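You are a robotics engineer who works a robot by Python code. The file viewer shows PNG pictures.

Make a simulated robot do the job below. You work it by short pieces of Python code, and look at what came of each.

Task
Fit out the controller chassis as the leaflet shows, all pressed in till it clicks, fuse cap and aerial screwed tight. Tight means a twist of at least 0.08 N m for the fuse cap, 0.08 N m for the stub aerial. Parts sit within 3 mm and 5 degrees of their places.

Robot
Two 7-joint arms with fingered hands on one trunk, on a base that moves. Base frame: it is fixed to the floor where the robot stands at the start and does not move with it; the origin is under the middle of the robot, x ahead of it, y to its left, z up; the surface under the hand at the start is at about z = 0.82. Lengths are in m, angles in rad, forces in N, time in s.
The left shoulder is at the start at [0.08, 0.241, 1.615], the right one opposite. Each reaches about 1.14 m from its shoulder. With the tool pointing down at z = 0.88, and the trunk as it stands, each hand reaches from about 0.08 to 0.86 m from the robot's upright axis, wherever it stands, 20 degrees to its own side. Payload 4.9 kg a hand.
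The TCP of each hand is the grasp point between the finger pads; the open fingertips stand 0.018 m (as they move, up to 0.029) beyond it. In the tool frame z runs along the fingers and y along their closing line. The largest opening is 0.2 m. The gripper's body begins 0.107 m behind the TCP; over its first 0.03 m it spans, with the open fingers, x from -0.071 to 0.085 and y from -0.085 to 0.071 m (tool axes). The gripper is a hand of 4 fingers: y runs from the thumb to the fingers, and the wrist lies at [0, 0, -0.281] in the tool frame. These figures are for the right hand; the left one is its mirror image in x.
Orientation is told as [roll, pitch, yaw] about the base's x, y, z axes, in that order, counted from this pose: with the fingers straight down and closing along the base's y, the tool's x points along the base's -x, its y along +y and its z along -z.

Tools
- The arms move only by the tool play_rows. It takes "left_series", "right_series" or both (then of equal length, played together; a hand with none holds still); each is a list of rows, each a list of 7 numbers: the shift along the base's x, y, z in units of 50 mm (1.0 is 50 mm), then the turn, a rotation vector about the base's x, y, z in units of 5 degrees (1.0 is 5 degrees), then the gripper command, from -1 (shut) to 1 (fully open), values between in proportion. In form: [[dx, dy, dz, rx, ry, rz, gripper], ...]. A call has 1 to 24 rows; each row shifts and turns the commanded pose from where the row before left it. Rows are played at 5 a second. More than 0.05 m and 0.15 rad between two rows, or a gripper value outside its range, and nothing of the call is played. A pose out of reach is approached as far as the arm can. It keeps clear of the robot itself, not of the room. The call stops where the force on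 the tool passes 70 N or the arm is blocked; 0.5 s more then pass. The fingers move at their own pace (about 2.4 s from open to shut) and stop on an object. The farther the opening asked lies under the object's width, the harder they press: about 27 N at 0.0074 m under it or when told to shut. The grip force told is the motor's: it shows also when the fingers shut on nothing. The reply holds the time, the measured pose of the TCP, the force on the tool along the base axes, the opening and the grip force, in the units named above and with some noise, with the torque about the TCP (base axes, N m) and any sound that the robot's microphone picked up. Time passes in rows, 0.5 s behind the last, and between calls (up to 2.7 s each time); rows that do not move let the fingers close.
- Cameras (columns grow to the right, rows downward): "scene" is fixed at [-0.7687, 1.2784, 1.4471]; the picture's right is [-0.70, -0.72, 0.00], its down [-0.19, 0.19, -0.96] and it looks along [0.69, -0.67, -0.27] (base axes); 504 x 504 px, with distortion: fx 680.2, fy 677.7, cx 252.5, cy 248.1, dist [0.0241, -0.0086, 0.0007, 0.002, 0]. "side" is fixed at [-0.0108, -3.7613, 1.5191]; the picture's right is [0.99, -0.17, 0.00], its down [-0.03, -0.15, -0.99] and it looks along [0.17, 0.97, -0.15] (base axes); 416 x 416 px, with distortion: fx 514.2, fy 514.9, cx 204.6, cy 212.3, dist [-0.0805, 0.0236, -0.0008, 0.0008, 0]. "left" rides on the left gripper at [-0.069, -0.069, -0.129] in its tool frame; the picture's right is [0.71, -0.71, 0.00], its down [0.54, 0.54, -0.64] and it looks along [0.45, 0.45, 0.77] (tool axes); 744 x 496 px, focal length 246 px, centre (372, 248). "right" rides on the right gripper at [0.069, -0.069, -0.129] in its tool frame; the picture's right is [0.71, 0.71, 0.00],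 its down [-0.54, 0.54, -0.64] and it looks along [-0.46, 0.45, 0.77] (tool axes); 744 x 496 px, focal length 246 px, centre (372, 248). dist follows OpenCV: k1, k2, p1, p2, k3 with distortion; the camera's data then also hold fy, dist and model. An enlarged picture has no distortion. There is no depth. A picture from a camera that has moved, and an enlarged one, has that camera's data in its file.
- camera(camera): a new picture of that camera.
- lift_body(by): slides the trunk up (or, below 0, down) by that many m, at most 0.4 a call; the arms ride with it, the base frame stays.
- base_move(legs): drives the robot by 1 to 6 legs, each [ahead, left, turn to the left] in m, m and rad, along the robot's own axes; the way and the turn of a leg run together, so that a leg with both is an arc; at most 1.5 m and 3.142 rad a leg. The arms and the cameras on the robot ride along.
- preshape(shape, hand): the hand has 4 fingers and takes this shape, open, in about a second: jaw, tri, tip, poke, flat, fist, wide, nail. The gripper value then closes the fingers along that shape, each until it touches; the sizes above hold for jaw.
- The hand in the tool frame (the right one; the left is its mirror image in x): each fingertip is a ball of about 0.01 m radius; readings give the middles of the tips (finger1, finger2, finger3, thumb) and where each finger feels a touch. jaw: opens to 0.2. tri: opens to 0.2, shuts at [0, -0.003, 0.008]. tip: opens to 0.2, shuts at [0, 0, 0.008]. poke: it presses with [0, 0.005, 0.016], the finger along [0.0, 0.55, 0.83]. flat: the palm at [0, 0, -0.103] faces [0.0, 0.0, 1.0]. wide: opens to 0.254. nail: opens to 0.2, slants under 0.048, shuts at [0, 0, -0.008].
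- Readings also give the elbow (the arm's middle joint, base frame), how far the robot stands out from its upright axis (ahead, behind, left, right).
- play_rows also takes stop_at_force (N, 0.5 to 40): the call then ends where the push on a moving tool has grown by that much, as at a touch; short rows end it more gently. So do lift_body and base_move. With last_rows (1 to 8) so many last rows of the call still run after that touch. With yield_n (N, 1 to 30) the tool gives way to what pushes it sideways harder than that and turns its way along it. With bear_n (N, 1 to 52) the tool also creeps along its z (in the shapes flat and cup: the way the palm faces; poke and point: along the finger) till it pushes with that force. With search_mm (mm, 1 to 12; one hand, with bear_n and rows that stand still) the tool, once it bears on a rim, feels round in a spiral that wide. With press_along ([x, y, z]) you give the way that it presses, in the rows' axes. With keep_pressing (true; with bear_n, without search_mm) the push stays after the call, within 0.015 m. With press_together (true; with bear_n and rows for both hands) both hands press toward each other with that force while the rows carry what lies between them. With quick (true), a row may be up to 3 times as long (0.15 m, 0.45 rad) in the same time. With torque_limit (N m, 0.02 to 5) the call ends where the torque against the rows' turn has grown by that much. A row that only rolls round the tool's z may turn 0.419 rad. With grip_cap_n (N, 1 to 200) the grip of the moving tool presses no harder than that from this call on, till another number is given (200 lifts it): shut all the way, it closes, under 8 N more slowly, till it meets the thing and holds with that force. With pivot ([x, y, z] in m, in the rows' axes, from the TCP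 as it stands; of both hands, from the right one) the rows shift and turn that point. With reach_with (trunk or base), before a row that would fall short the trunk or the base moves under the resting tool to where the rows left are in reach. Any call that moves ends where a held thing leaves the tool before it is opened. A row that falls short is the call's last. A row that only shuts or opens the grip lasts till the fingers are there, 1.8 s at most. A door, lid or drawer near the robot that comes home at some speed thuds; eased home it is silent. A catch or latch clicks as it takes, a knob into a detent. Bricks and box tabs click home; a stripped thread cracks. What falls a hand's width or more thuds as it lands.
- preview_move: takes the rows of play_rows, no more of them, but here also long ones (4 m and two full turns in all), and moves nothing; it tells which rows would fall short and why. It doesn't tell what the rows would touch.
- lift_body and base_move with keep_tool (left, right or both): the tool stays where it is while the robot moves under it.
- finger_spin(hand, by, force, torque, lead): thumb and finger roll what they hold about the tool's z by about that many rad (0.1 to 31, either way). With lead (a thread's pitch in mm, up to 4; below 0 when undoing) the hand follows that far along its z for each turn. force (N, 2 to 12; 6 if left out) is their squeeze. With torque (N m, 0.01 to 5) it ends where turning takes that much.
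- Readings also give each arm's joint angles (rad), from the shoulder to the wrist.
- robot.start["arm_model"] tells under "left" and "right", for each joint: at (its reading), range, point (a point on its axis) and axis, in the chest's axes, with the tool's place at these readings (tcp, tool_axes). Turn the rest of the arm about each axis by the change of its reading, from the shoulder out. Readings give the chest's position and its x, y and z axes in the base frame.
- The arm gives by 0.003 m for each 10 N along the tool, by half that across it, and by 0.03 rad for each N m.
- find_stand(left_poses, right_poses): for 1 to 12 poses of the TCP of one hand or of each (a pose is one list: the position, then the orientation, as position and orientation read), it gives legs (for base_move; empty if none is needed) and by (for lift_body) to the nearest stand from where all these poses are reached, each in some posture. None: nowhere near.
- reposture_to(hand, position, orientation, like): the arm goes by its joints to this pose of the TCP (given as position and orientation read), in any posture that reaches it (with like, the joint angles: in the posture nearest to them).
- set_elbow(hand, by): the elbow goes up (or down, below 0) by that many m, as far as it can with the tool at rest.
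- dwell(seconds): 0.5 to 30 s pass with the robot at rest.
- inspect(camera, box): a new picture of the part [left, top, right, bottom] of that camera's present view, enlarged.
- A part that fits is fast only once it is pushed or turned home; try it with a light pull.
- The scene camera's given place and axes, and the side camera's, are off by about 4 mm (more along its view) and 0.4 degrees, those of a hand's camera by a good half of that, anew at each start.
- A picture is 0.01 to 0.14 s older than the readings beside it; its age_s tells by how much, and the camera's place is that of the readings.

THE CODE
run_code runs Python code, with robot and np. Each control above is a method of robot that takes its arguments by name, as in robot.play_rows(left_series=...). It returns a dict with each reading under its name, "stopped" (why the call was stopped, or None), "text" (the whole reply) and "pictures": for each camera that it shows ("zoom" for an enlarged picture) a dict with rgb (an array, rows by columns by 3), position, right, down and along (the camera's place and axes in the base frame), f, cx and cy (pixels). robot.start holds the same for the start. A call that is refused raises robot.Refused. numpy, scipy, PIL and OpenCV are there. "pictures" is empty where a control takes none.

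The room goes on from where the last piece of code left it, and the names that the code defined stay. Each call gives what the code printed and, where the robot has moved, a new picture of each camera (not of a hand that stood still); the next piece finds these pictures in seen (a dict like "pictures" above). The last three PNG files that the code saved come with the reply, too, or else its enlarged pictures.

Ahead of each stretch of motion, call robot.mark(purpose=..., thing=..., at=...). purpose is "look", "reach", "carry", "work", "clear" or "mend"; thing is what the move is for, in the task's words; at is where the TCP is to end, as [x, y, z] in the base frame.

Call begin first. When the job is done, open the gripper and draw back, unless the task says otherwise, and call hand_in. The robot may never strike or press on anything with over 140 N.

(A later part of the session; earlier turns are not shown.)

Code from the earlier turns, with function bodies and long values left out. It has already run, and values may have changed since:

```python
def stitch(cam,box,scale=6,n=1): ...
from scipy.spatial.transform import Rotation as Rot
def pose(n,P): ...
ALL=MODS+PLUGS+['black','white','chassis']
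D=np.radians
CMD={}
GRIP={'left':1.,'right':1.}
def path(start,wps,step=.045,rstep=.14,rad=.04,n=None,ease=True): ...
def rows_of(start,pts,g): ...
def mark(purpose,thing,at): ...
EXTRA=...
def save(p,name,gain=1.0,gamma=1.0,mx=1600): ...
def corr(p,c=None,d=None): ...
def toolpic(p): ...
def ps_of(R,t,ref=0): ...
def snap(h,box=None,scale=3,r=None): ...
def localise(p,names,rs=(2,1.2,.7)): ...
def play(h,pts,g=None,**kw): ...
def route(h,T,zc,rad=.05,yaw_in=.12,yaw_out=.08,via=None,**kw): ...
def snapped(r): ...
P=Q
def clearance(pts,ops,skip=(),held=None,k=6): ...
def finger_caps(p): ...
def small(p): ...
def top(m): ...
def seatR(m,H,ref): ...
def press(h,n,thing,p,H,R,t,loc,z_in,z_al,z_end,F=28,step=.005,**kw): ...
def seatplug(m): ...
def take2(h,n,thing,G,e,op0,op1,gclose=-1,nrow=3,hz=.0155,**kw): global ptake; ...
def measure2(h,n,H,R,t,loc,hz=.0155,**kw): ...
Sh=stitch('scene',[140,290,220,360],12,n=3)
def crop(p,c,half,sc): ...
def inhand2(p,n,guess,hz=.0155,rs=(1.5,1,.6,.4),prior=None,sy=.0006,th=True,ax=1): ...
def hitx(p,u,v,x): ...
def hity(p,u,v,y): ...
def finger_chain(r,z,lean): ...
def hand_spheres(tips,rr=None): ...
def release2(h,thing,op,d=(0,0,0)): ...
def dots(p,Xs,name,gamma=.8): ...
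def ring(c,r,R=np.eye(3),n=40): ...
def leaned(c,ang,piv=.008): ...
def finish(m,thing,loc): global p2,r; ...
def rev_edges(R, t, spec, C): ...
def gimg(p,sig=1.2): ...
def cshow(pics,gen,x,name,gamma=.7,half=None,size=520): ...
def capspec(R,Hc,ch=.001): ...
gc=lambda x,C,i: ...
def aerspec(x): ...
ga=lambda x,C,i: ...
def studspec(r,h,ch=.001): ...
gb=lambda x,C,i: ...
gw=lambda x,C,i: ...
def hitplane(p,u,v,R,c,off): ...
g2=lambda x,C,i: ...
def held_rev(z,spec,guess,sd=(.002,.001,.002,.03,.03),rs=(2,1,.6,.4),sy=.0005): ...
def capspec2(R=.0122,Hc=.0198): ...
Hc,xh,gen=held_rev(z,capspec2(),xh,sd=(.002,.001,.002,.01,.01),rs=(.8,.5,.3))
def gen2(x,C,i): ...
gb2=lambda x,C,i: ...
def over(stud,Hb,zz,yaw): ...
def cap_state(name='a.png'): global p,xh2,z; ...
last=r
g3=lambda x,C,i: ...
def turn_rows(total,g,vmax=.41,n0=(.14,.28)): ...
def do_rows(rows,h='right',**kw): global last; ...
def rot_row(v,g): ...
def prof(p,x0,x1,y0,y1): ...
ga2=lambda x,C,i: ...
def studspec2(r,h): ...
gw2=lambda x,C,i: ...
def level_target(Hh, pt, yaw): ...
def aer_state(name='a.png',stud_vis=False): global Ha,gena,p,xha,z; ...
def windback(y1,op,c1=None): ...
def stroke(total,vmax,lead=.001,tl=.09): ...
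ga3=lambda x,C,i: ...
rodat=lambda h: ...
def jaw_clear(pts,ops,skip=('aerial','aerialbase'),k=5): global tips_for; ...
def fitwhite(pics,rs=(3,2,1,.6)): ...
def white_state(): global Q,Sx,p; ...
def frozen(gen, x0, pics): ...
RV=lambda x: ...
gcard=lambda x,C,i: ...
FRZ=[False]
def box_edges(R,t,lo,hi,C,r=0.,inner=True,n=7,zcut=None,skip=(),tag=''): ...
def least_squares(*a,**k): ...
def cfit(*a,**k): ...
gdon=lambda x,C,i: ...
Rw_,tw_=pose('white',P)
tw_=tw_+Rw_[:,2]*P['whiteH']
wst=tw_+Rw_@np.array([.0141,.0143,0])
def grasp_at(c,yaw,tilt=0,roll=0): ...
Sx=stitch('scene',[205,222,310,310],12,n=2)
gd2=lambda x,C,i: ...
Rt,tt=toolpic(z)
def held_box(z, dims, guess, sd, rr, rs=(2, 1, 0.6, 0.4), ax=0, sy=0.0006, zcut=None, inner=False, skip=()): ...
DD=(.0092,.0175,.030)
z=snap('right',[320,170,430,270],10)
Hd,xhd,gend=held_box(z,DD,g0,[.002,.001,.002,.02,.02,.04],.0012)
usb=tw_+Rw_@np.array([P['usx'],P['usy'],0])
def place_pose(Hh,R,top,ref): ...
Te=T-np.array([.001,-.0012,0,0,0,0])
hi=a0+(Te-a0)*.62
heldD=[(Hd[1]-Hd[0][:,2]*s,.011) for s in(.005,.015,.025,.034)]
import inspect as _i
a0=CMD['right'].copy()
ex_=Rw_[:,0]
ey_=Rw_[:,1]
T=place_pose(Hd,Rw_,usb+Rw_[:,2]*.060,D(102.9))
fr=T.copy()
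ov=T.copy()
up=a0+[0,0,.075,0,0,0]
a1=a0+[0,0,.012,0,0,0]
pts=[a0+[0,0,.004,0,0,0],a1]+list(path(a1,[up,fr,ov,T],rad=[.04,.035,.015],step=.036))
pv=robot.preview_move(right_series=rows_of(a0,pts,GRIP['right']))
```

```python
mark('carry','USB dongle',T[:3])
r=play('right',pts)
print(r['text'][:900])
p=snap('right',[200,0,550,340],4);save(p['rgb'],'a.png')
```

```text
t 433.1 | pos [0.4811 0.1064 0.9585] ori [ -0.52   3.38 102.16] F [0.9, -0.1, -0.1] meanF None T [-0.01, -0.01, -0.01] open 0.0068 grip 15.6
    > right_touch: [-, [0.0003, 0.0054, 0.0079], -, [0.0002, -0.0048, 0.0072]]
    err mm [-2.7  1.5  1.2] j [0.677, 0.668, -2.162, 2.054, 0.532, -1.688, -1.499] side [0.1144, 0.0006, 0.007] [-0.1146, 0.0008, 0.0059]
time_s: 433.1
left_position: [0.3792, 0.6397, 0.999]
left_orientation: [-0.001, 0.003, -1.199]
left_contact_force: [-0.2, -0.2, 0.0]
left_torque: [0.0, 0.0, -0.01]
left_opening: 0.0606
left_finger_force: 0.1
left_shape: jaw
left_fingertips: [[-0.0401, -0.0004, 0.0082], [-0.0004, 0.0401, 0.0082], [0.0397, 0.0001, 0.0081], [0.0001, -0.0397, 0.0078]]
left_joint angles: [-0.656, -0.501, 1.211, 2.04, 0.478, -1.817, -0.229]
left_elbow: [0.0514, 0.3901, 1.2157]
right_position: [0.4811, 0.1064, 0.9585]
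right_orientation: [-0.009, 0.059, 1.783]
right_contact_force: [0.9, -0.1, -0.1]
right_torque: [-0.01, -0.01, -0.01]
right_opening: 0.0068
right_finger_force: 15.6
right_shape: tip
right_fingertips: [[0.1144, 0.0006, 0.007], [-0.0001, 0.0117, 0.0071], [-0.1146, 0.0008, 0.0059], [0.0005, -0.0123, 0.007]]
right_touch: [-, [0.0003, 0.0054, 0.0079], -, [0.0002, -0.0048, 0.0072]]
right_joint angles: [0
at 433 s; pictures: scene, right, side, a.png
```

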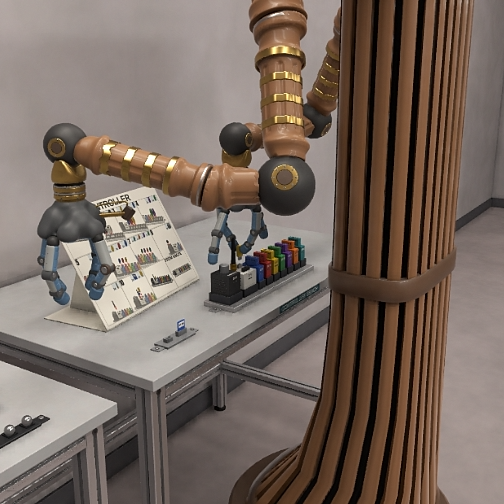

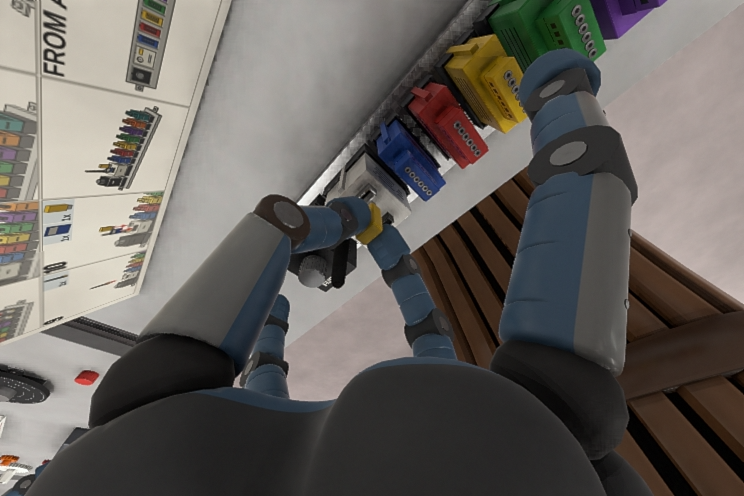

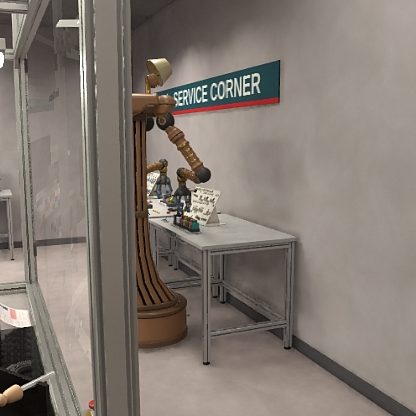

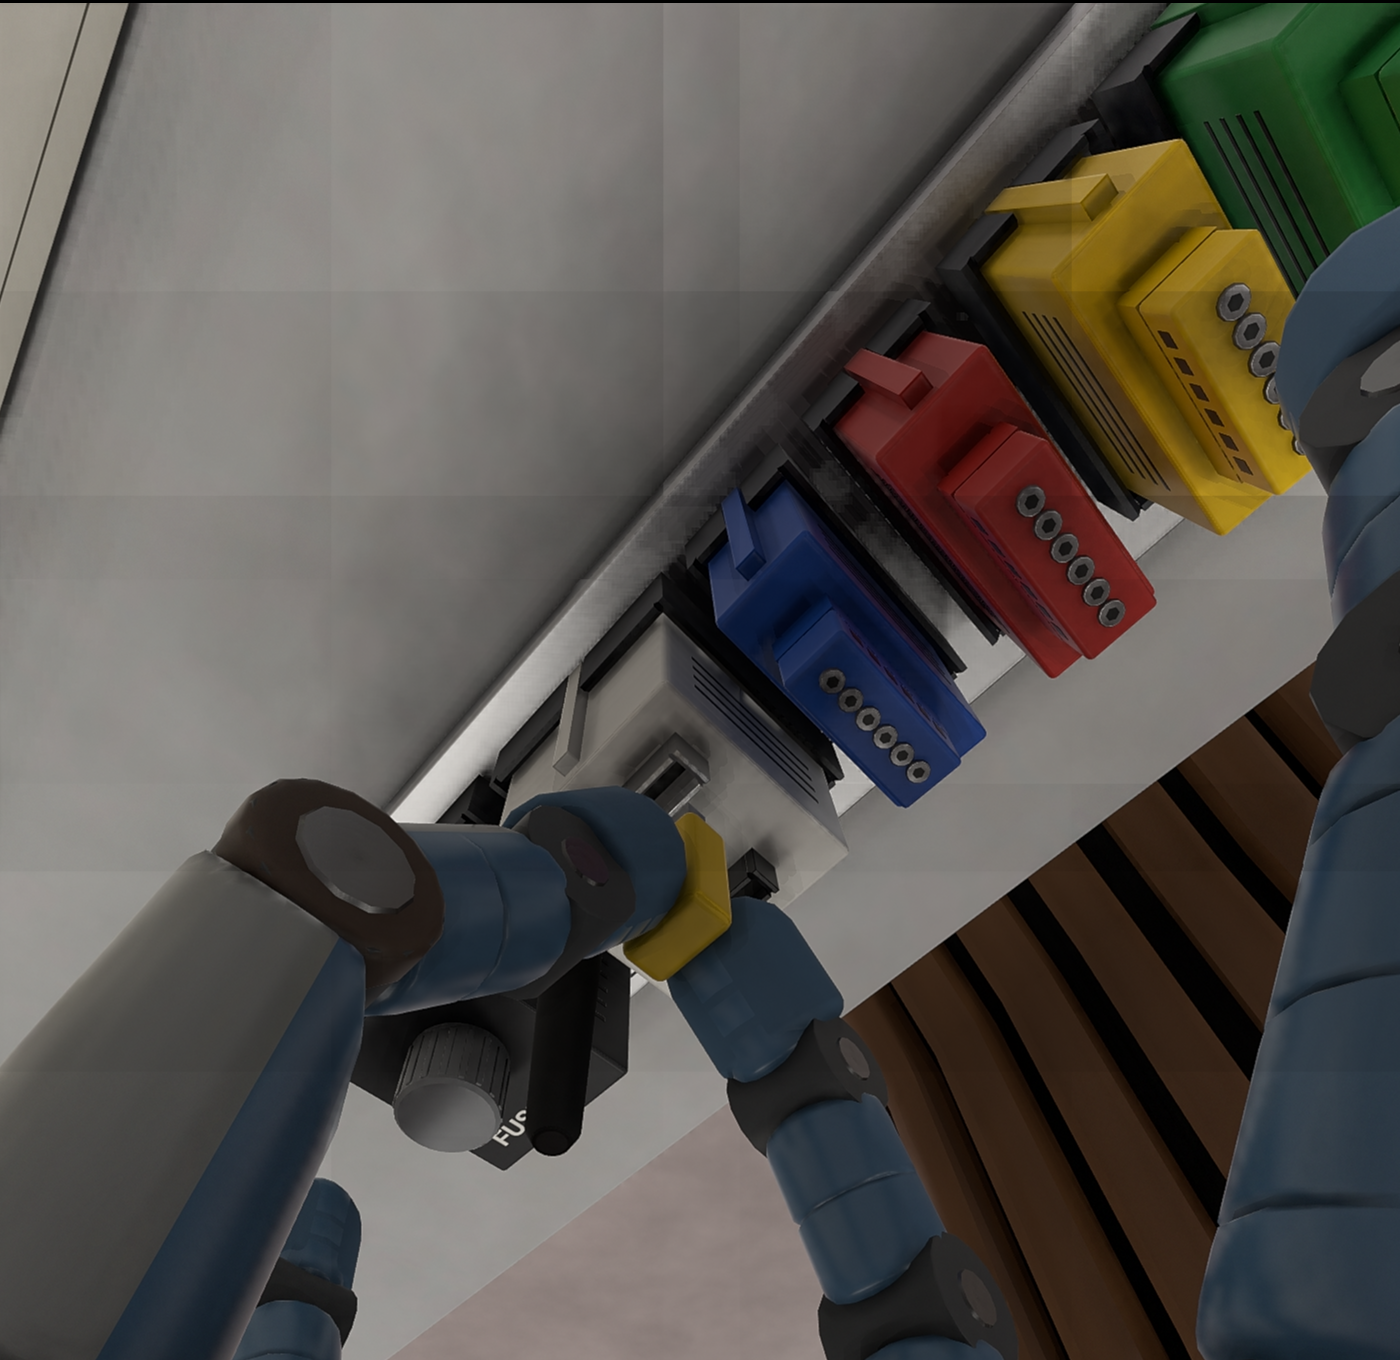

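```python
localise(p,['chassis','black','white','blue','red','yellow'])
Rt,tt=toolpic(p);print('tool',tt,ps_of(Rt,tt,T),'cmd',CMD['right'])
z=snap('right',[320,160,420,260],10);z['d']=p['d'];z['T']=p['T']
NB=True
Hd2,xhd2,gen=held_box(z,DD,xhd,[.001,.001,.001,.03,.03,.03],.0012,ax=0)
cshow([z],gen,xhd2,'a.png',size=900,half=300)
Sx=stitch('scene',[205,228,275,310],14,n=2);Sx['cam']='scene';Sx['R0']=Sh['R0']
save(np.clip(255*(Sx['rgb']/255.)**.7,0,255).astype(np.uint8),'b.png')
print(xhd)
```

```text
0 right [ 0.9  1.2 -0.9  1.6 -1.  -1.1] chassis:285/1.0 black:26/0.7 white:115/1.4 blue:84/1.1 red:74/2.3 yellow:96/1.3
Traceback (most recent call last):
  File "code191", line 2, in <module>
    Rt,tt=toolpic(p);print('tool',tt,ps_of(Rt,tt,T),'cmd',CMD['right'])
                                     ~~~~~^^^^^^^^^
ValueError: setting an array element with a sequence.
at 433 s; pictures: none, as the robot has not moved
```

```python
Rt,tt=toolpic(p);print('tool',tt,ps_of(Rt,tt,D(102.9)),'cmd',CMD['right'])
z=snap('right',[320,160,420,260],10);z['d']=p['d'];z['T']=p['T']
NB=True
Hd2,xhd2,gen=held_box(z,DD,xhd,[.001,.001,.001,.03,.03,.03],.0012,ax=0)
cshow([z],gen,xhd2,'a.png',size=900,half=300)
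Sx=stitch('scene',[205,228,275,310],14,n=2);Sx['cam']='scene';Sx['R0']=Sh['R0']
save(np.clip(255*(Sx['rgb']/255.)**.7,0,255).astype(np.uint8),'b.png')
print(xhd)
```

```text
tool [0.4823 0.1044 0.9584] [ 0.4823  0.1044  0.9584 -0.0135  0.0582  1.783 ] cmd [ 0.4838  0.1049  0.9573 -0.0173  0.0551  1.786 ]
held: top mm [ 1.  -0.3 -1.3] rot deg [-1.03 -0.67 -0.12] tips mid [ 0.2 -0.3  7. ]
[ 0.0006  0.0001 -0.0007 -0.0118 -0.0028 -0.0096]
at 433 s; pictures: a.png, b.png
```

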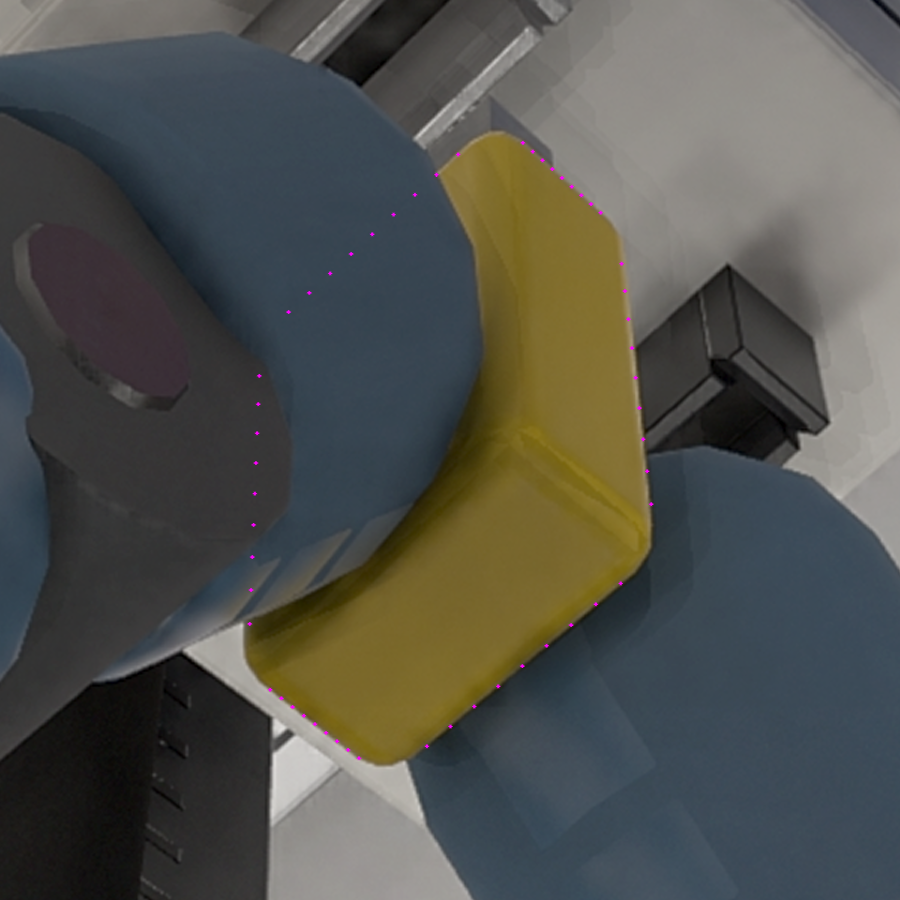

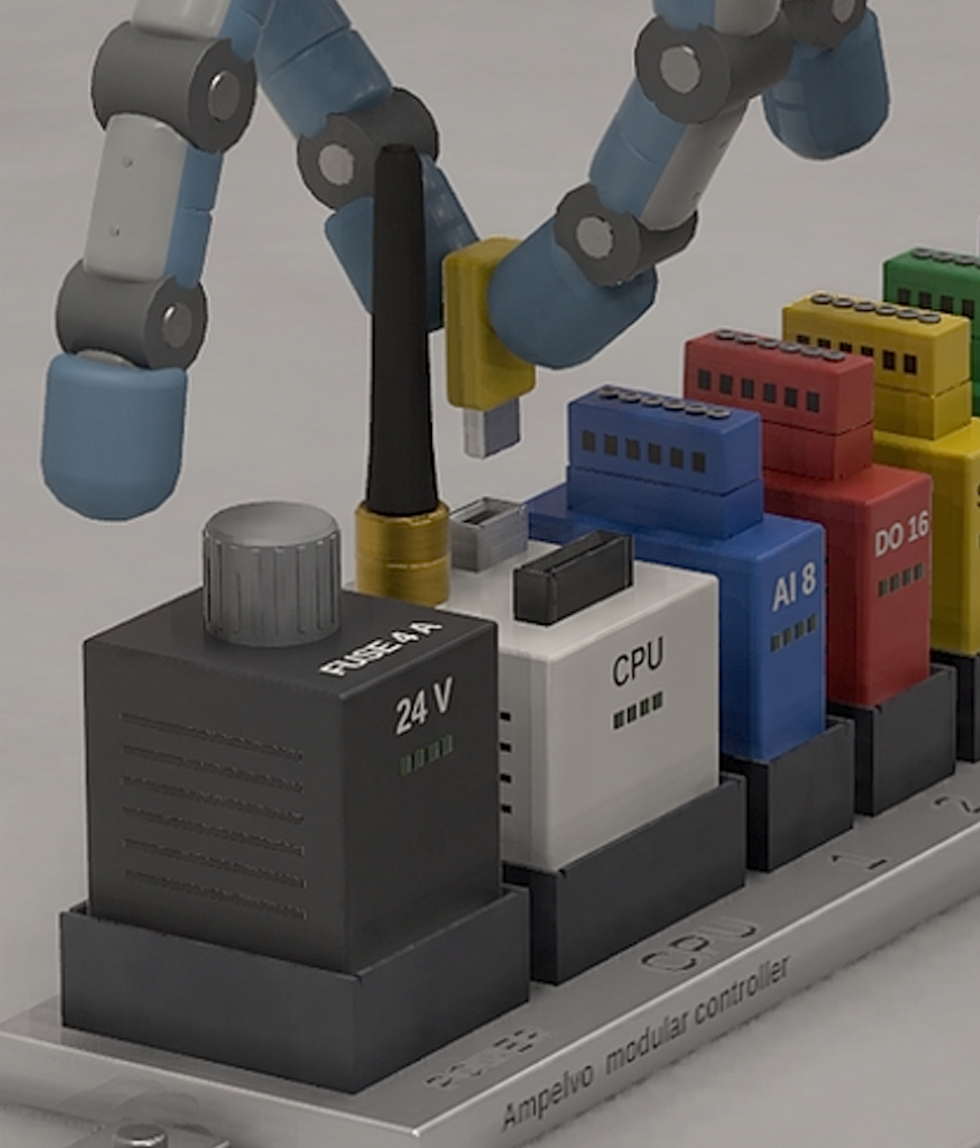

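```python
Q=fitwhite([p,Sx])
print(Sx.get('d'),p['d'])
def gsock(x,C,i): return box_edges(Rw_@RV(np.r_[0,0,x[3]]),np.array(x[:3]),[-x[4]/2,-x[5]/2,-.0085],[x[4]/2,x[5]/2,0],C,r=0,inner=False,n=9)
x0=np.r_[usb+Rw_[:,2]*.0085,0,.0095,.0167]
Rt,tt=toolpic(z);Rd=Rt@Hd2[0];td=tt+Rt@Hd2[1];print(td,np.degrees(Rot.from_matrix(Rd).as_euler('xyz')))
def gdong(x,C,i):
    R=RV(x[3:6])@Rd;t=np.array(x[:3])
    A=box_edges(R,t,[-DD[0]/2,-DD[1]/2,-DD[2]],[DD[0]/2,DD[1]/2,0],C,r=.0012,inner=False,n=9)
    B=box_edges(R,t,[-x[6]/2,-x[7]/2,-DD[2]-x[8]],[x[6]/2,x[7]/2,-DD[2]-.001],C,r=0,inner=False,n=7)
    return np.vstack([A[0],B[0]]),np.vstack([A[1],B[1]])
xg=np.r_[td,0,0,0,.0045,.012,.010]
cshow([z,Sx],gsock,x0,'a.png',size=700,half=120)
cshow([z,Sx],gdong,xg,'b.png',size=700,half=260)
```

```text
0 right [ 0.9  1.2 -0.9  1.6 -1.  -1.1] white:132/0.7
1 scene [] white:133/1.1
{'white.x': 0.04, 'white.y': -69.87, 'white.z': 14.9, 'white.r': 0.35, 'white.p': -0.05, 'white.a': -0.1}
None [ 0.0009  0.0012 -0.0009  0.0016 -0.001  -0.0011]
[0.4828 0.1036 0.9598] [ 0.339   0.2607 12.2683]
at 433 s; pictures: a.png, b.png
```

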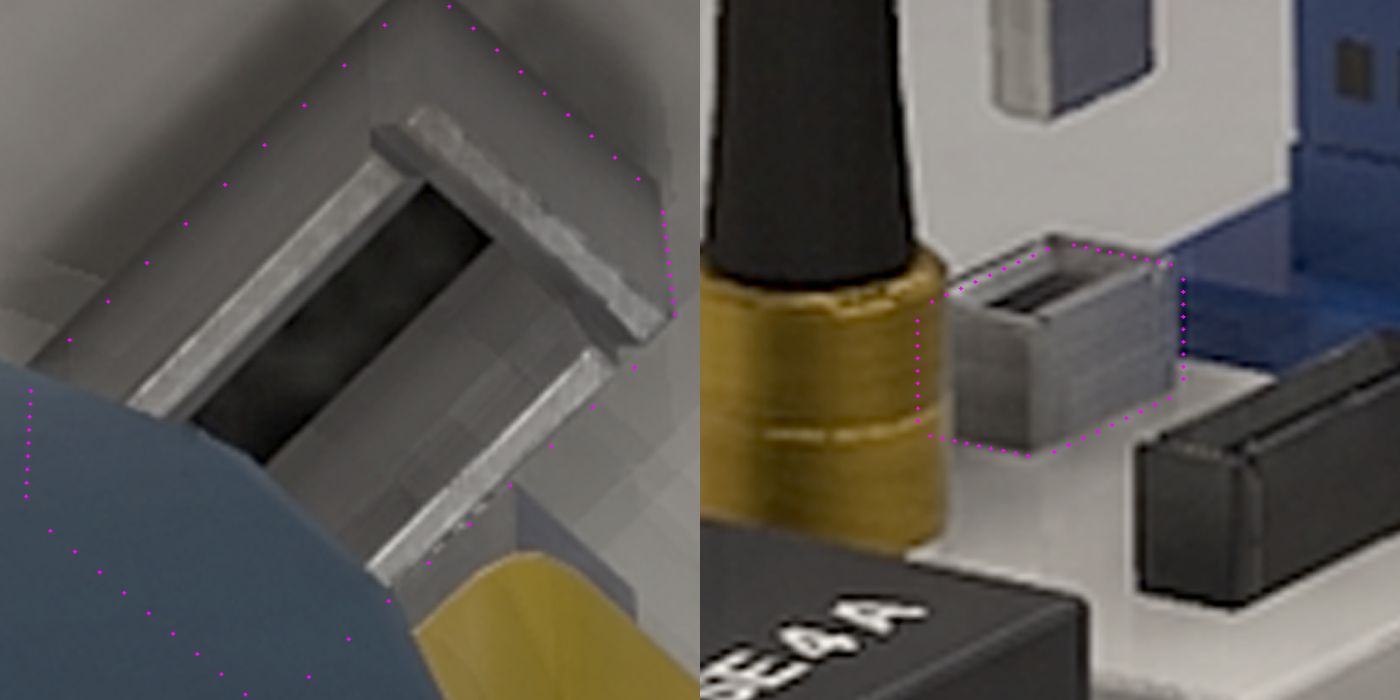

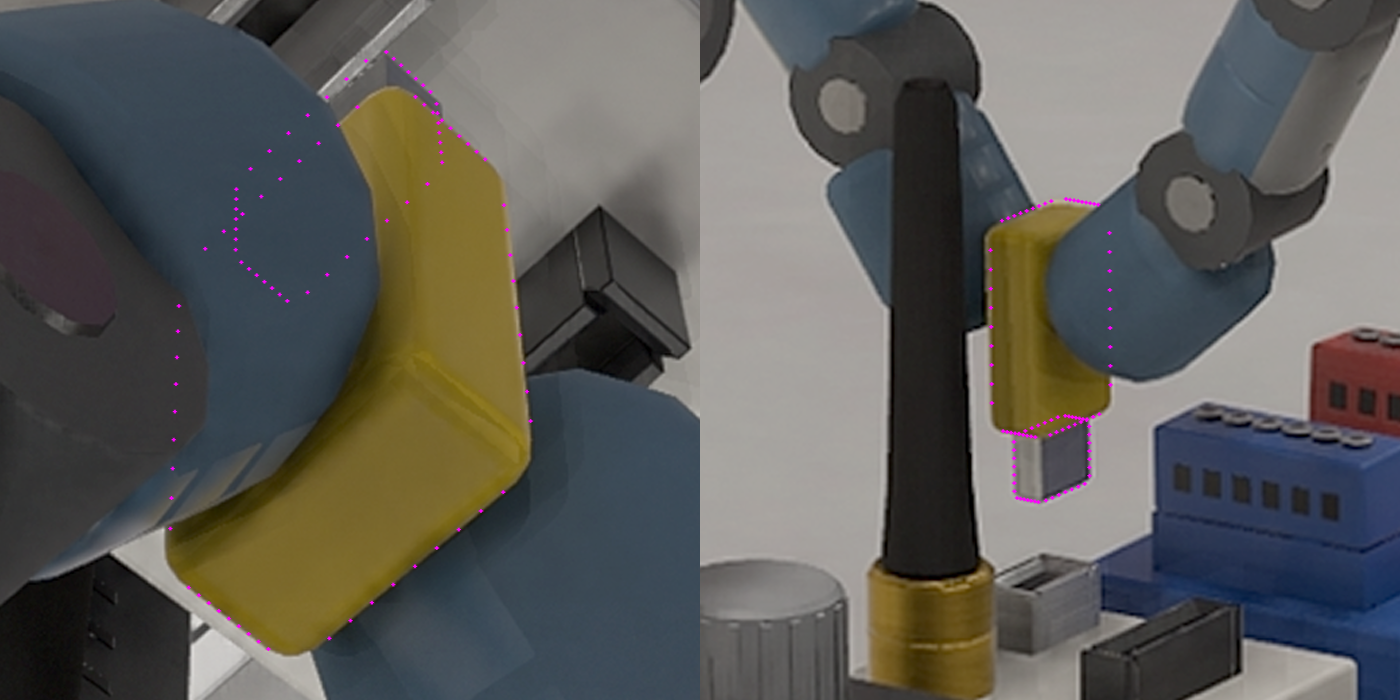

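```python
xs=cfit([z,Sx],gsock,x0,[.001,.001,.001,.01,.0005,.0005],rs=(1,.6,.4),noblue=False)
xg2=cfit([z,Sx],gdong,xg,[.001,.001,.001,.01,.01,.01,.0003,.0003,.001],rs=(1,.6,.4),noblue=True)
print(xs,xg2)
Rd2=RV(xg2[3:6])@Rd;tip=xg2[:3]-Rd2[:,2]*(DD[2]+xg2[8])
print('tip - rim in white frame mm',(Rw_.T@(tip-xs[:3])*1000).round(2),'rot',np.degrees(Rot.from_matrix(Rw_.T@Rd2).as_rotvec()).round(2))
print('socket - model',(Rw_.T@(xs[:3]-x0[:3])*1000).round(2))
cshow([z,Sx],gsock,xs,'a.png',size=700,half=120)
```

```text
Traceback (most recent call last):
  File "code179", line 33, in cfit
    k['verbose']=False;x=_cfit(*a,**k);return x
                         ~~~~~^^^^^^^^
  File "code130", line 49, in cfit
    x=least_squares(res,x,x_scale=sd,loss='soft_l1').x
      ~~~~~~~~~~~~~^^^^^^^^^^^^^^^^^^^^^^^^^^^^^^^^^
  File "code179", line 29, in least_squares
    try: return _ls(*a,**k)
                ~~~^^^^^^^^
  File "code130", line 46, in res
    o.append(((proj(q,X[k])-tg)*nn).sum(1)/mm if len(k) else np.zeros(0))
                      ~^^^
IndexError: index 84 is out of bounds for axis 0 with size 84
at 433 s; pictures: none, as the robot has not moved
```

```python
def fixed(genf,x0):
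    # freeze edges at x0, then move them rigidly: y=[shift xyz, rotvec about x0[:3]]
    def g(y,C,i):
        X,Tn=genf(x0,C,i);R=RV(y[3:6]);c=np.array(x0[:3])
        return (X-c)@R.T+c+y[:3],Tn@R.T
    return g
gs=fixed(gsock,x0);ys=cfit([z,Sx],gs,np.zeros(6),[.001,.001,.001,.002,.002,.01],rs=(1,.6,.4),noblue=False)
gg=fixed(gdong,xg);yg=cfit([z,Sx],gg,np.zeros(6),[.001,.001,.001,.01,.01,.01],rs=(1,.6,.4),noblue=True)
print(ys,yg)
Rd2=RV(yg[3:6])@Rd;td2=xg[:3]+yg[:3];tip=td2-Rd2[:,2]*(DD[2]+.010);rim=x0[:3]+ys[:3]
print('tip - rim in white frame mm',(Rw_.T@(tip-rim)*1000).round(2),'rot',np.degrees(Rot.from_matrix(Rw_.T@Rd2).as_rotvec()).round(2))
print('socket - model',(Rw_.T@(ys[:3])*1000).round(2))
cshow([z,Sx],gs,ys,'a.png',size=700,half=120)
cshow([z,Sx],gg,yg,'b.png',size=700,half=240)
```

```text
Traceback (most recent call last):
  File "code179", line 33, in cfit
    k['verbose']=False;x=_cfit(*a,**k);return x
                         ~~~~~^^^^^^^^
  File "code130", line 49, in cfit
    x=least_squares(res,x,x_scale=sd,loss='soft_l1').x
      ~~~~~~~~~~~~~^^^^^^^^^^^^^^^^^^^^^^^^^^^^^^^^^
  File "code179", line 29, in least_squares
    try: return _ls(*a,**k)
                ~~~^^^^^^^^
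  File "code130", line 46, in res
    o.append(((proj(q,X[k])-tg)*nn).sum(1)/mm if len(k) else np.zeros(0))
                      ~^^^
IndexError: index 84 is out of bounds for axis 0 with size 84
at 433 s; pictures: none, as the robot has not moved
```

```python
for q in (z,Sx):
    C=np.array(corr(q)['position']);print(len(gsock(x0,C,0)[0]),len(gdong(xg,C,0)[0]),len(gdong(xg,C,0)[1]))
```

```text
54 96 96
54 96 96
at 433 s; pictures: none, as the robot has not moved
```

```python
FRZ[0]=False
def gdong(x,C,i):
    R=RV(x[3:6])@Rd;t=np.array(x[:3])
    A=box_edges(R,t,[-DD[0]/2,-DD[1]/2,-DD[2]],[DD[0]/2,DD[1]/2,0],C,r=.0012,inner=False,n=9,tag='a')
    B=box_edges(R,t,[-x[6]/2,-x[7]/2,-DD[2]-x[8]],[x[6]/2,x[7]/2,-DD[2]-.001],C,r=0,inner=False,n=7,tag='b')
    return np.vstack([A[0],B[0]]),np.vstack([A[1],B[1]])
gs=fixed(gsock,x0);ys=cfit([z,Sx],gs,np.zeros(6),[.001,.001,.001,.002,.002,.01],rs=(1,.6,.4),noblue=False)
gg=fixed(gdong,xg);yg=cfit([z,Sx],gg,np.zeros(6),[.001,.001,.001,.01,.01,.01],rs=(1,.6,.4),noblue=False)
print(ys,yg)
Rd2=RV(yg[3:6])@Rd;td2=xg[:3]+yg[:3];tip=td2-Rd2[:,2]*(DD[2]+.010);rim=x0[:3]+ys[:3]
print('tip - rim in white frame mm',(Rw_.T@(tip-rim)*1000).round(2),'rot',np.degrees(Rot.from_matrix(Rw_.T@Rd2).as_rotvec()).round(2))
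print('socket - model',(Rw_.T@(ys[:3])*1000).round(2))
cshow([z,Sx],gs,ys,'a.png',size=700,half=120)
cshow([z,Sx],gg,yg,'b.png',size=700,half=240)
```

```text
[ 0.0004 -0.0002  0.0003  0.0018 -0.0014 -0.0182] [-0.      0.     -0.0001 -0.0026  0.0021 -0.0013]
tip - rim in white frame mm [-1.85  0.1  12.86] rot [ 0.44  0.45 -0.78]
socket - model [ 0.34 -0.32  0.29]
at 433 s; pictures: a.png, b.png
```

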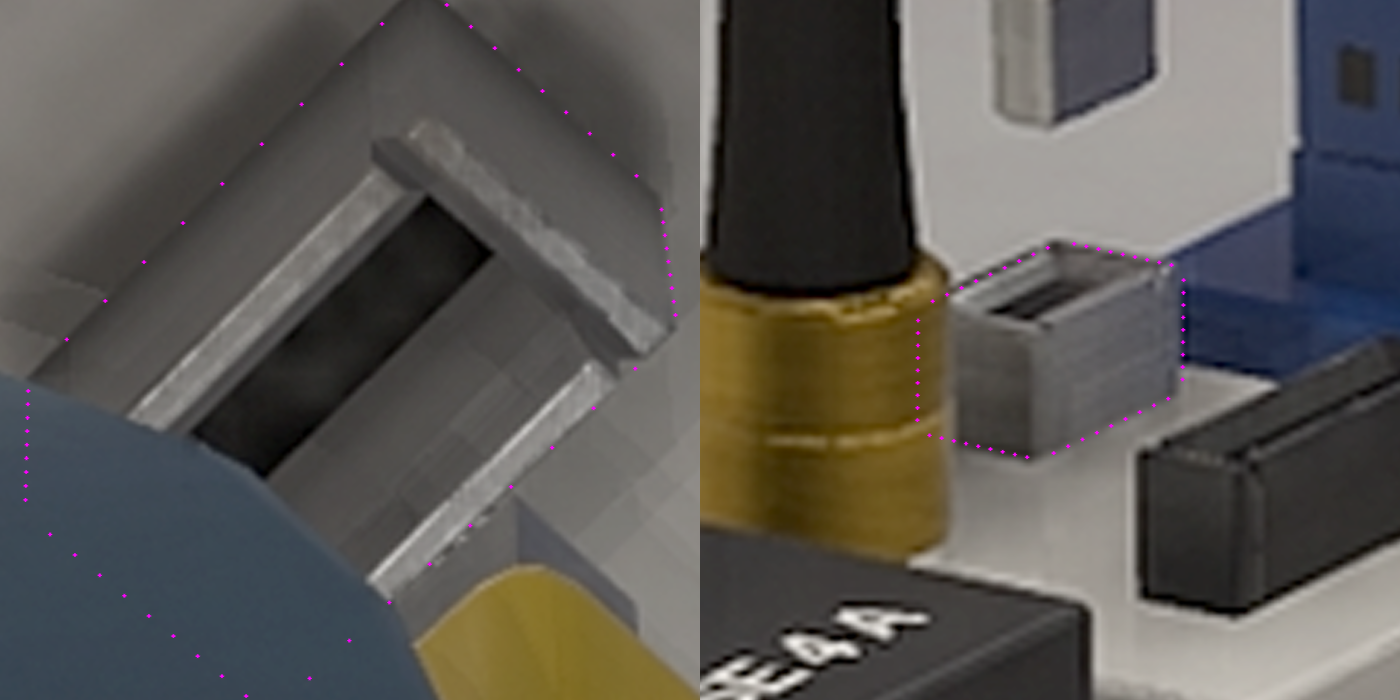

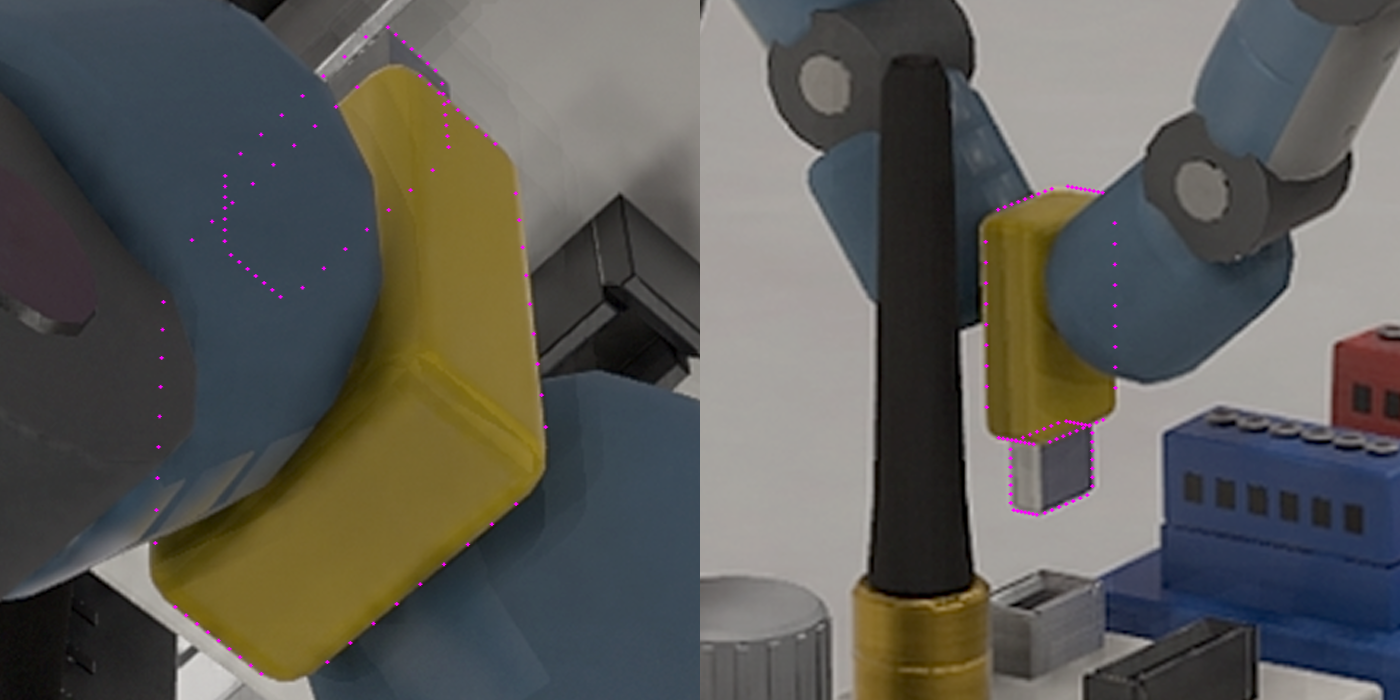

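```python
def dongle_state():
    global p,z,Sx,yg,tip,Rd2,td2,Rd,xg
    p=snap('right',[200,0,550,340],4);localise(p,['chassis','black','white','blue','red','yellow'])
    z=snap('right',[320,160,420,260],10);z['d']=p['d'];z['T']=p['T']
    Sx=stitch('scene',[205,228,275,310],14,n=2);Sx['cam']='scene';Sx['R0']=Sh['R0']
    H,xh,gen=held_box(z,DD,xhd2,[.001,.001,.001,.03,.03,.03],.0012,ax=0)
    Rt,tt=toolpic(z);Rd=Rt@H[0];td=tt+Rt@H[1];xg=np.r_[td,0,0,0,.0045,.012,.010]
    gg=fixed(gdong,xg);yg=cfit([z,Sx],gg,np.zeros(6),[.001,.001,.001,.01,.01,.01],rs=(1,.6,.4),noblue=False)
    Rd2=RV(yg[3:6])@Rd;td2=xg[:3]+yg[:3];tip=td2-Rd2[:,2]*(DD[2]+.010)
    print('yg',yg.round(4),'tip - rim in white frame mm',(Rw_.T@(tip-rim)*1000).round(2),'rot',np.degrees(Rot.from_matrix(Rw_.T@Rd2).as_rotvec()).round(2))
    cshow([z,Sx],gg,yg,'b.png',size=700,half=240)
c=CMD['right'].copy()
d=Rw_@np.array([.0017,-.0001,-.0105])
mark('carry','USB dongle',c[:3]+d)
r=play('right',[c+np.r_[d[0]*.8,d[1]*.8,d[2]*.45,0,0,0],c+np.r_[d[0],d[1],d[2]*.85,0,0,0],c+np.r_[d,0,0,0]])
dongle_state()
```

```text
t 434.1 | pos [0.4834 0.1037 0.9467] ori [ -0.74   3.27 101.99] F [0.1, -0.2, 0.1] meanF None T [-0.01, 0.01, 0.0] open 0.0068 grip 14.9
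    > right_touch: [-, [-0.0005, 0.0042, 0.0081], -, [0.0005, -0.005, 0.0076]]
    err mm [-2.1 -1.5 -0.1] j [0.679, 0.67, -2.175, 2.032, 0.525, -1.662, -1.503] side [0.1144, 0.0006, 0.007] [-0.1146, 0.0008, 0.0059]
0 right [ 1.1  0.3 -0.6  1.2 -0.8 -0.6] chassis:277/0.9 black:24/1.5 white:98/1.8 blue:88/1.2 red:74/2.1 yellow:99/1.8
held: top mm [ 0.9 -0.3 -1.2] rot deg [-0.73 -0.63  0.11] tips mid [ 0.2 -0.3  7. ]
yg [ 0.0002 -0.      0.0001  0.0069 -0.0032  0.017 ] tip - rim in white frame mm [-0.58 -0.83  2.34] rot [ 0.37  1.13 -0.5 ]
at 434 s; pictures: scene, right, side, b.png
```

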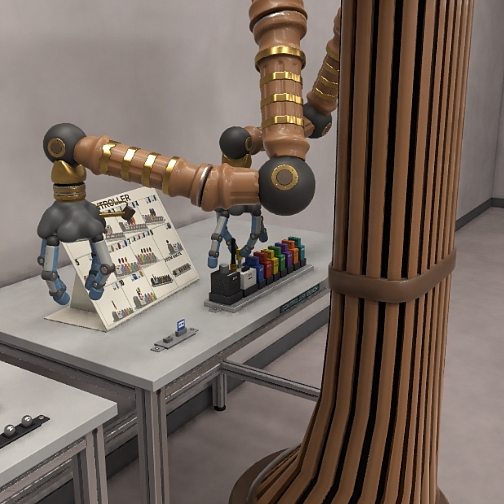

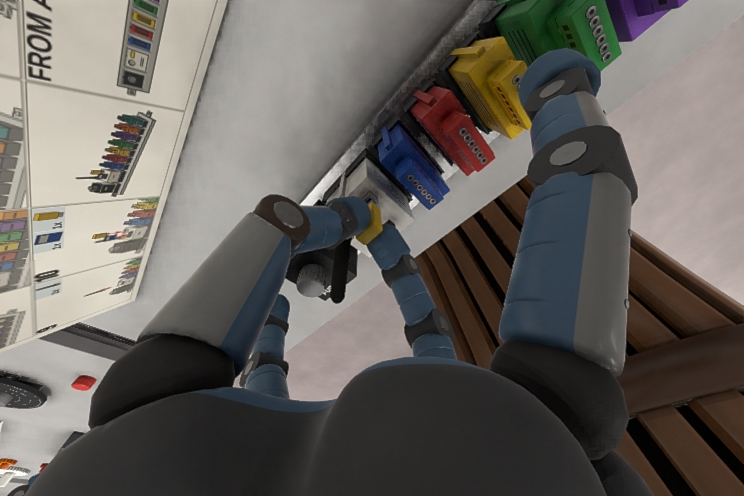

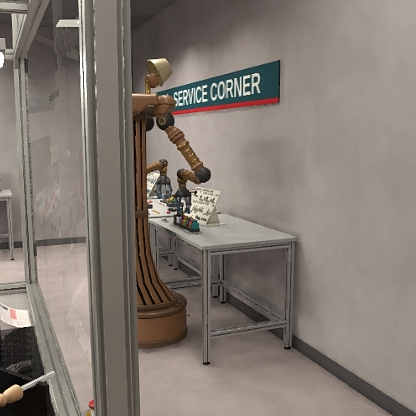

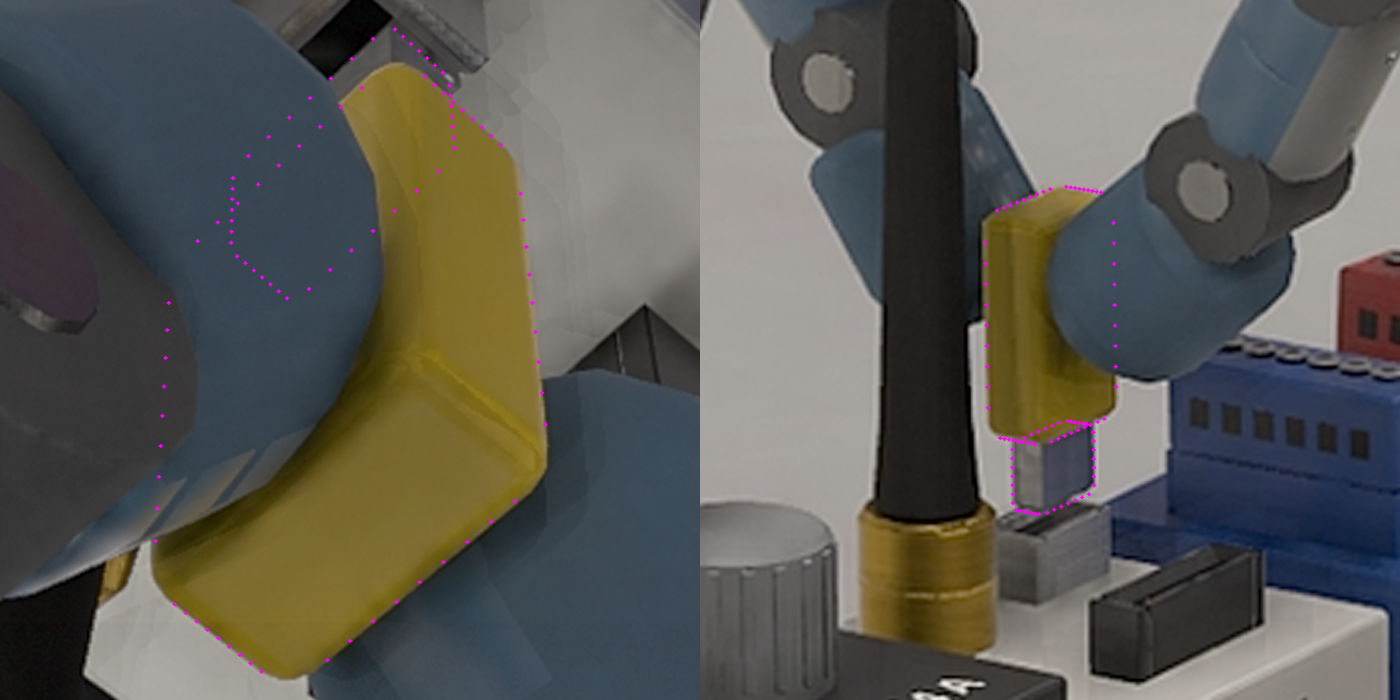

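```python
c=CMD['right'].copy();z0=last['right_position'][2] if False else r['right_position'][2]
d=Rw_@np.array([.0005,.0007,0])
mark('work','USB dongle (press into the socket)',c[:3]+d-[0,0,.012])
pts=[c+np.r_[d-Rw_[:,2]*s,0,0,0] for s in np.r_[.001,np.arange(.0025,.0165,.0015)]]
r=play('right',pts,stop_at_force=6)
print(r['stopped'],snapped(r),'sunk',z0-r['right_position'][2])
dongle_state()
```

```text
t 436.1 | pos [0.4853 0.1073 0.9413] ori [ -0.74   3.27 101.99] F [0.2, 0.7, -0.3] meanF None T [0.02, -0.04, 0.02] open 0.0068 grip 15.2
    > right_touch: [-, [0.001, 0.0047, 0.0078], -, [0.0, -0.0045, 0.0068]]
    > stopped in row 7 (right hand): the force on the tool changed by as much as was asked; the commanded pose now lies on the row's line, as far along as the tool got
    err mm [-0.7  1.3  0. ] j [0.672, 0.667, -2.175, 2.016, 0.524, -1.649, -1.503] side [0.1144, 0.0006, 0.007] [-0.1146, 0.0008, 0.0059]
stopped in row 7 (right hand): the force on the tool changed by as much as was asked; the commanded pose now lies on the row's line, as far along as the tool got False sunk 0.00539999999999996
0 right [ 1.3 -0.9 -0.5  3.2 -0.2 -0.6] chassis:274/1.0 black:27/1.1 white:91/2.0 blue:94/1.3 red:93/3.2 yellow:87/1.5
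held: top mm [ 1.  -0.1 -1.5] rot deg [ 0.1   0.32 -0.2 ] tips mid [ 0.2 -0.3  7. ]
yg [ 0.0002 -0.0001  0.     -0.0099  0.0121  0.0122] tip - rim in white frame mm [ 1.    0.68 -4.12] rot [ 0.07 -0.1  -1.07]
at 436 s; pictures: scene, right, side, b.png
```

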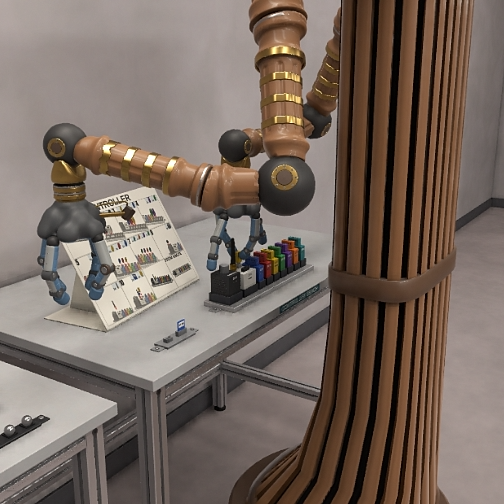

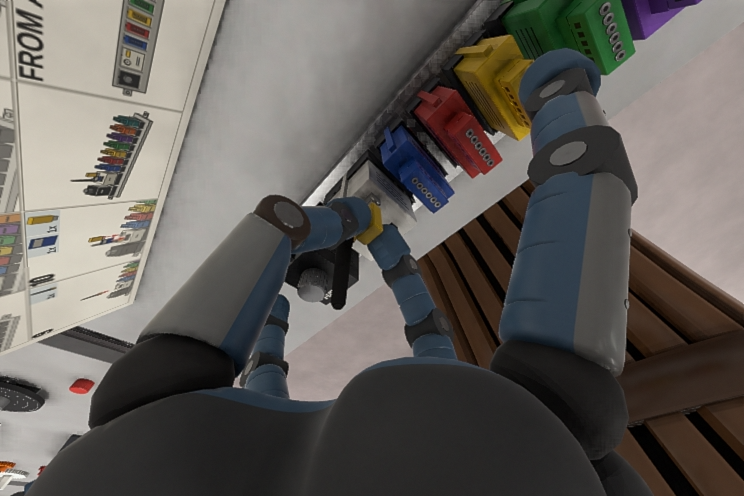

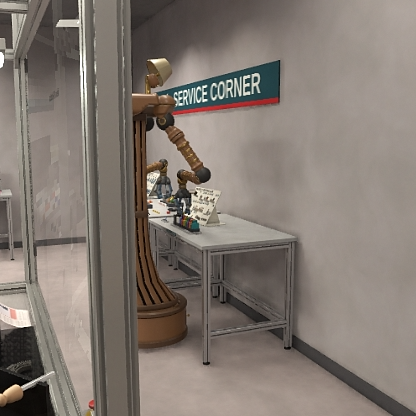

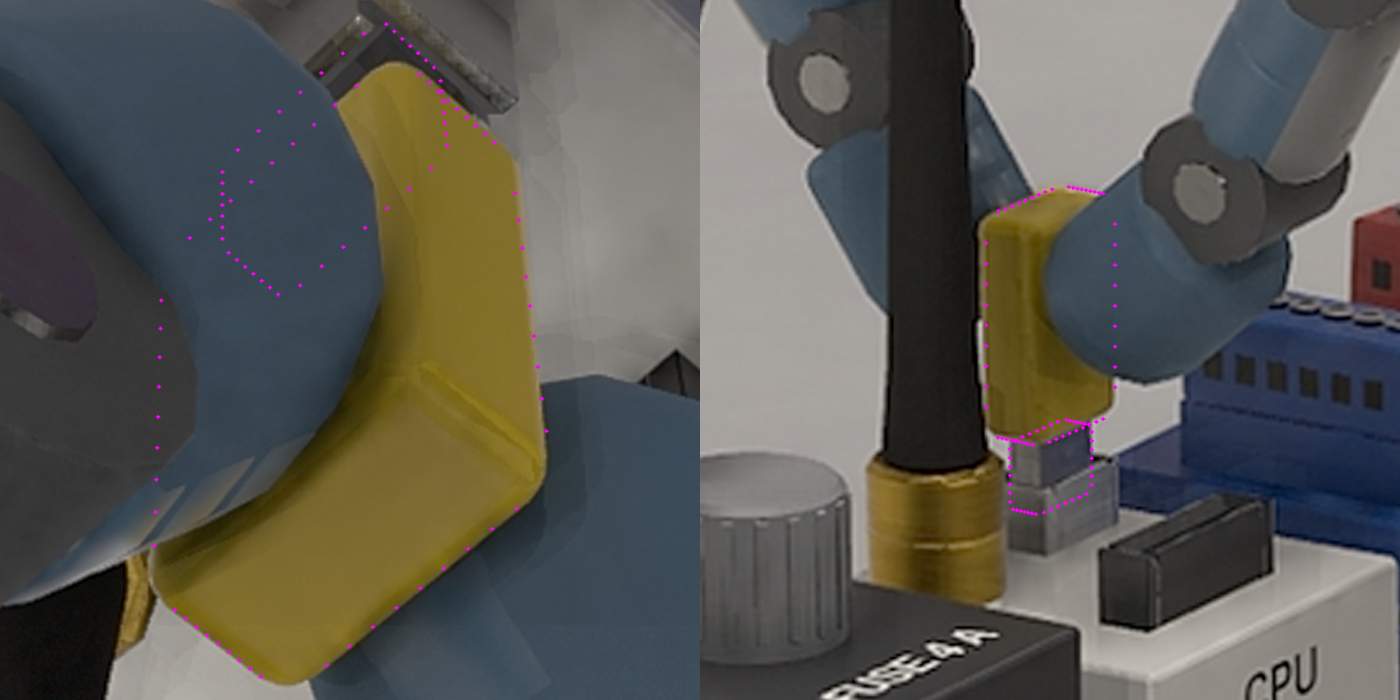

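```python
c=CMD['right'].copy()
d=Rw_@np.array([-.0004,-.0003,0])
mark('work','USB dongle (press till it clicks)',c[:3]+d-[0,0,.005])
pts=[c+np.r_[d-Rw_[:,2]*s,0,0,0] for s in np.arange(.0015,.0165,.0015)]
r=play('right',pts,stop_at_force=17)
print(r['stopped'],snapped(r),'sunk',z0-r['right_position'][2])
dongle_state()
```

```text
t 438.6 | pos [0.4833 0.1058 0.9352] ori [ -0.74   3.27 101.99] F [0.3, 0.4, 3.9] meanF None T [-0.03, 0.02, 0.0] open 0.0072 grip 15.0
    > right_touch: [-, [-0.0005, 0.0055, 0.0073], -, [0.0001, -0.0063, 0.0068]]
    > heard: snap
    > stopped in row 10 (right hand): the force on the tool changed by as much as was asked; the commanded pose now lies on the row's line, as far along as the tool got
    err mm [-2.4  0.2  0. ] j [0.67, 0.67, -2.183, 2.005, 0.522, -1.634, -1.501] side [0.1144, 0.0006, 0.007] [-0.1146, 0.0008, 0.0059]
stopped in row 10 (right hand): the force on the tool changed by as much as was asked; the commanded pose now lies on the row's line, as far along as the tool got True sunk 0.011499999999999955
0 right [ 0.2 -0.2  0.3  1.  -1.4 -2. ] chassis:274/1.1 black:19/0.2 white:81/1.5 blue:94/1.3 red:77/1.7 yellow:103/1.5
held: top mm [ 0.6  1.1 -1.4] rot deg [ 2.02 -0.11 -0.58] tips mid [0.  0.8 7.2]
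yg [-0.      0.     -0.0003 -0.0261  0.0157  0.01  ] tip - rim in white frame mm [ 0.58  0.94 -9.75] rot [ 0.81 -2.16 -1.54]
at 439 s; pictures: scene, right, side, b.png
```

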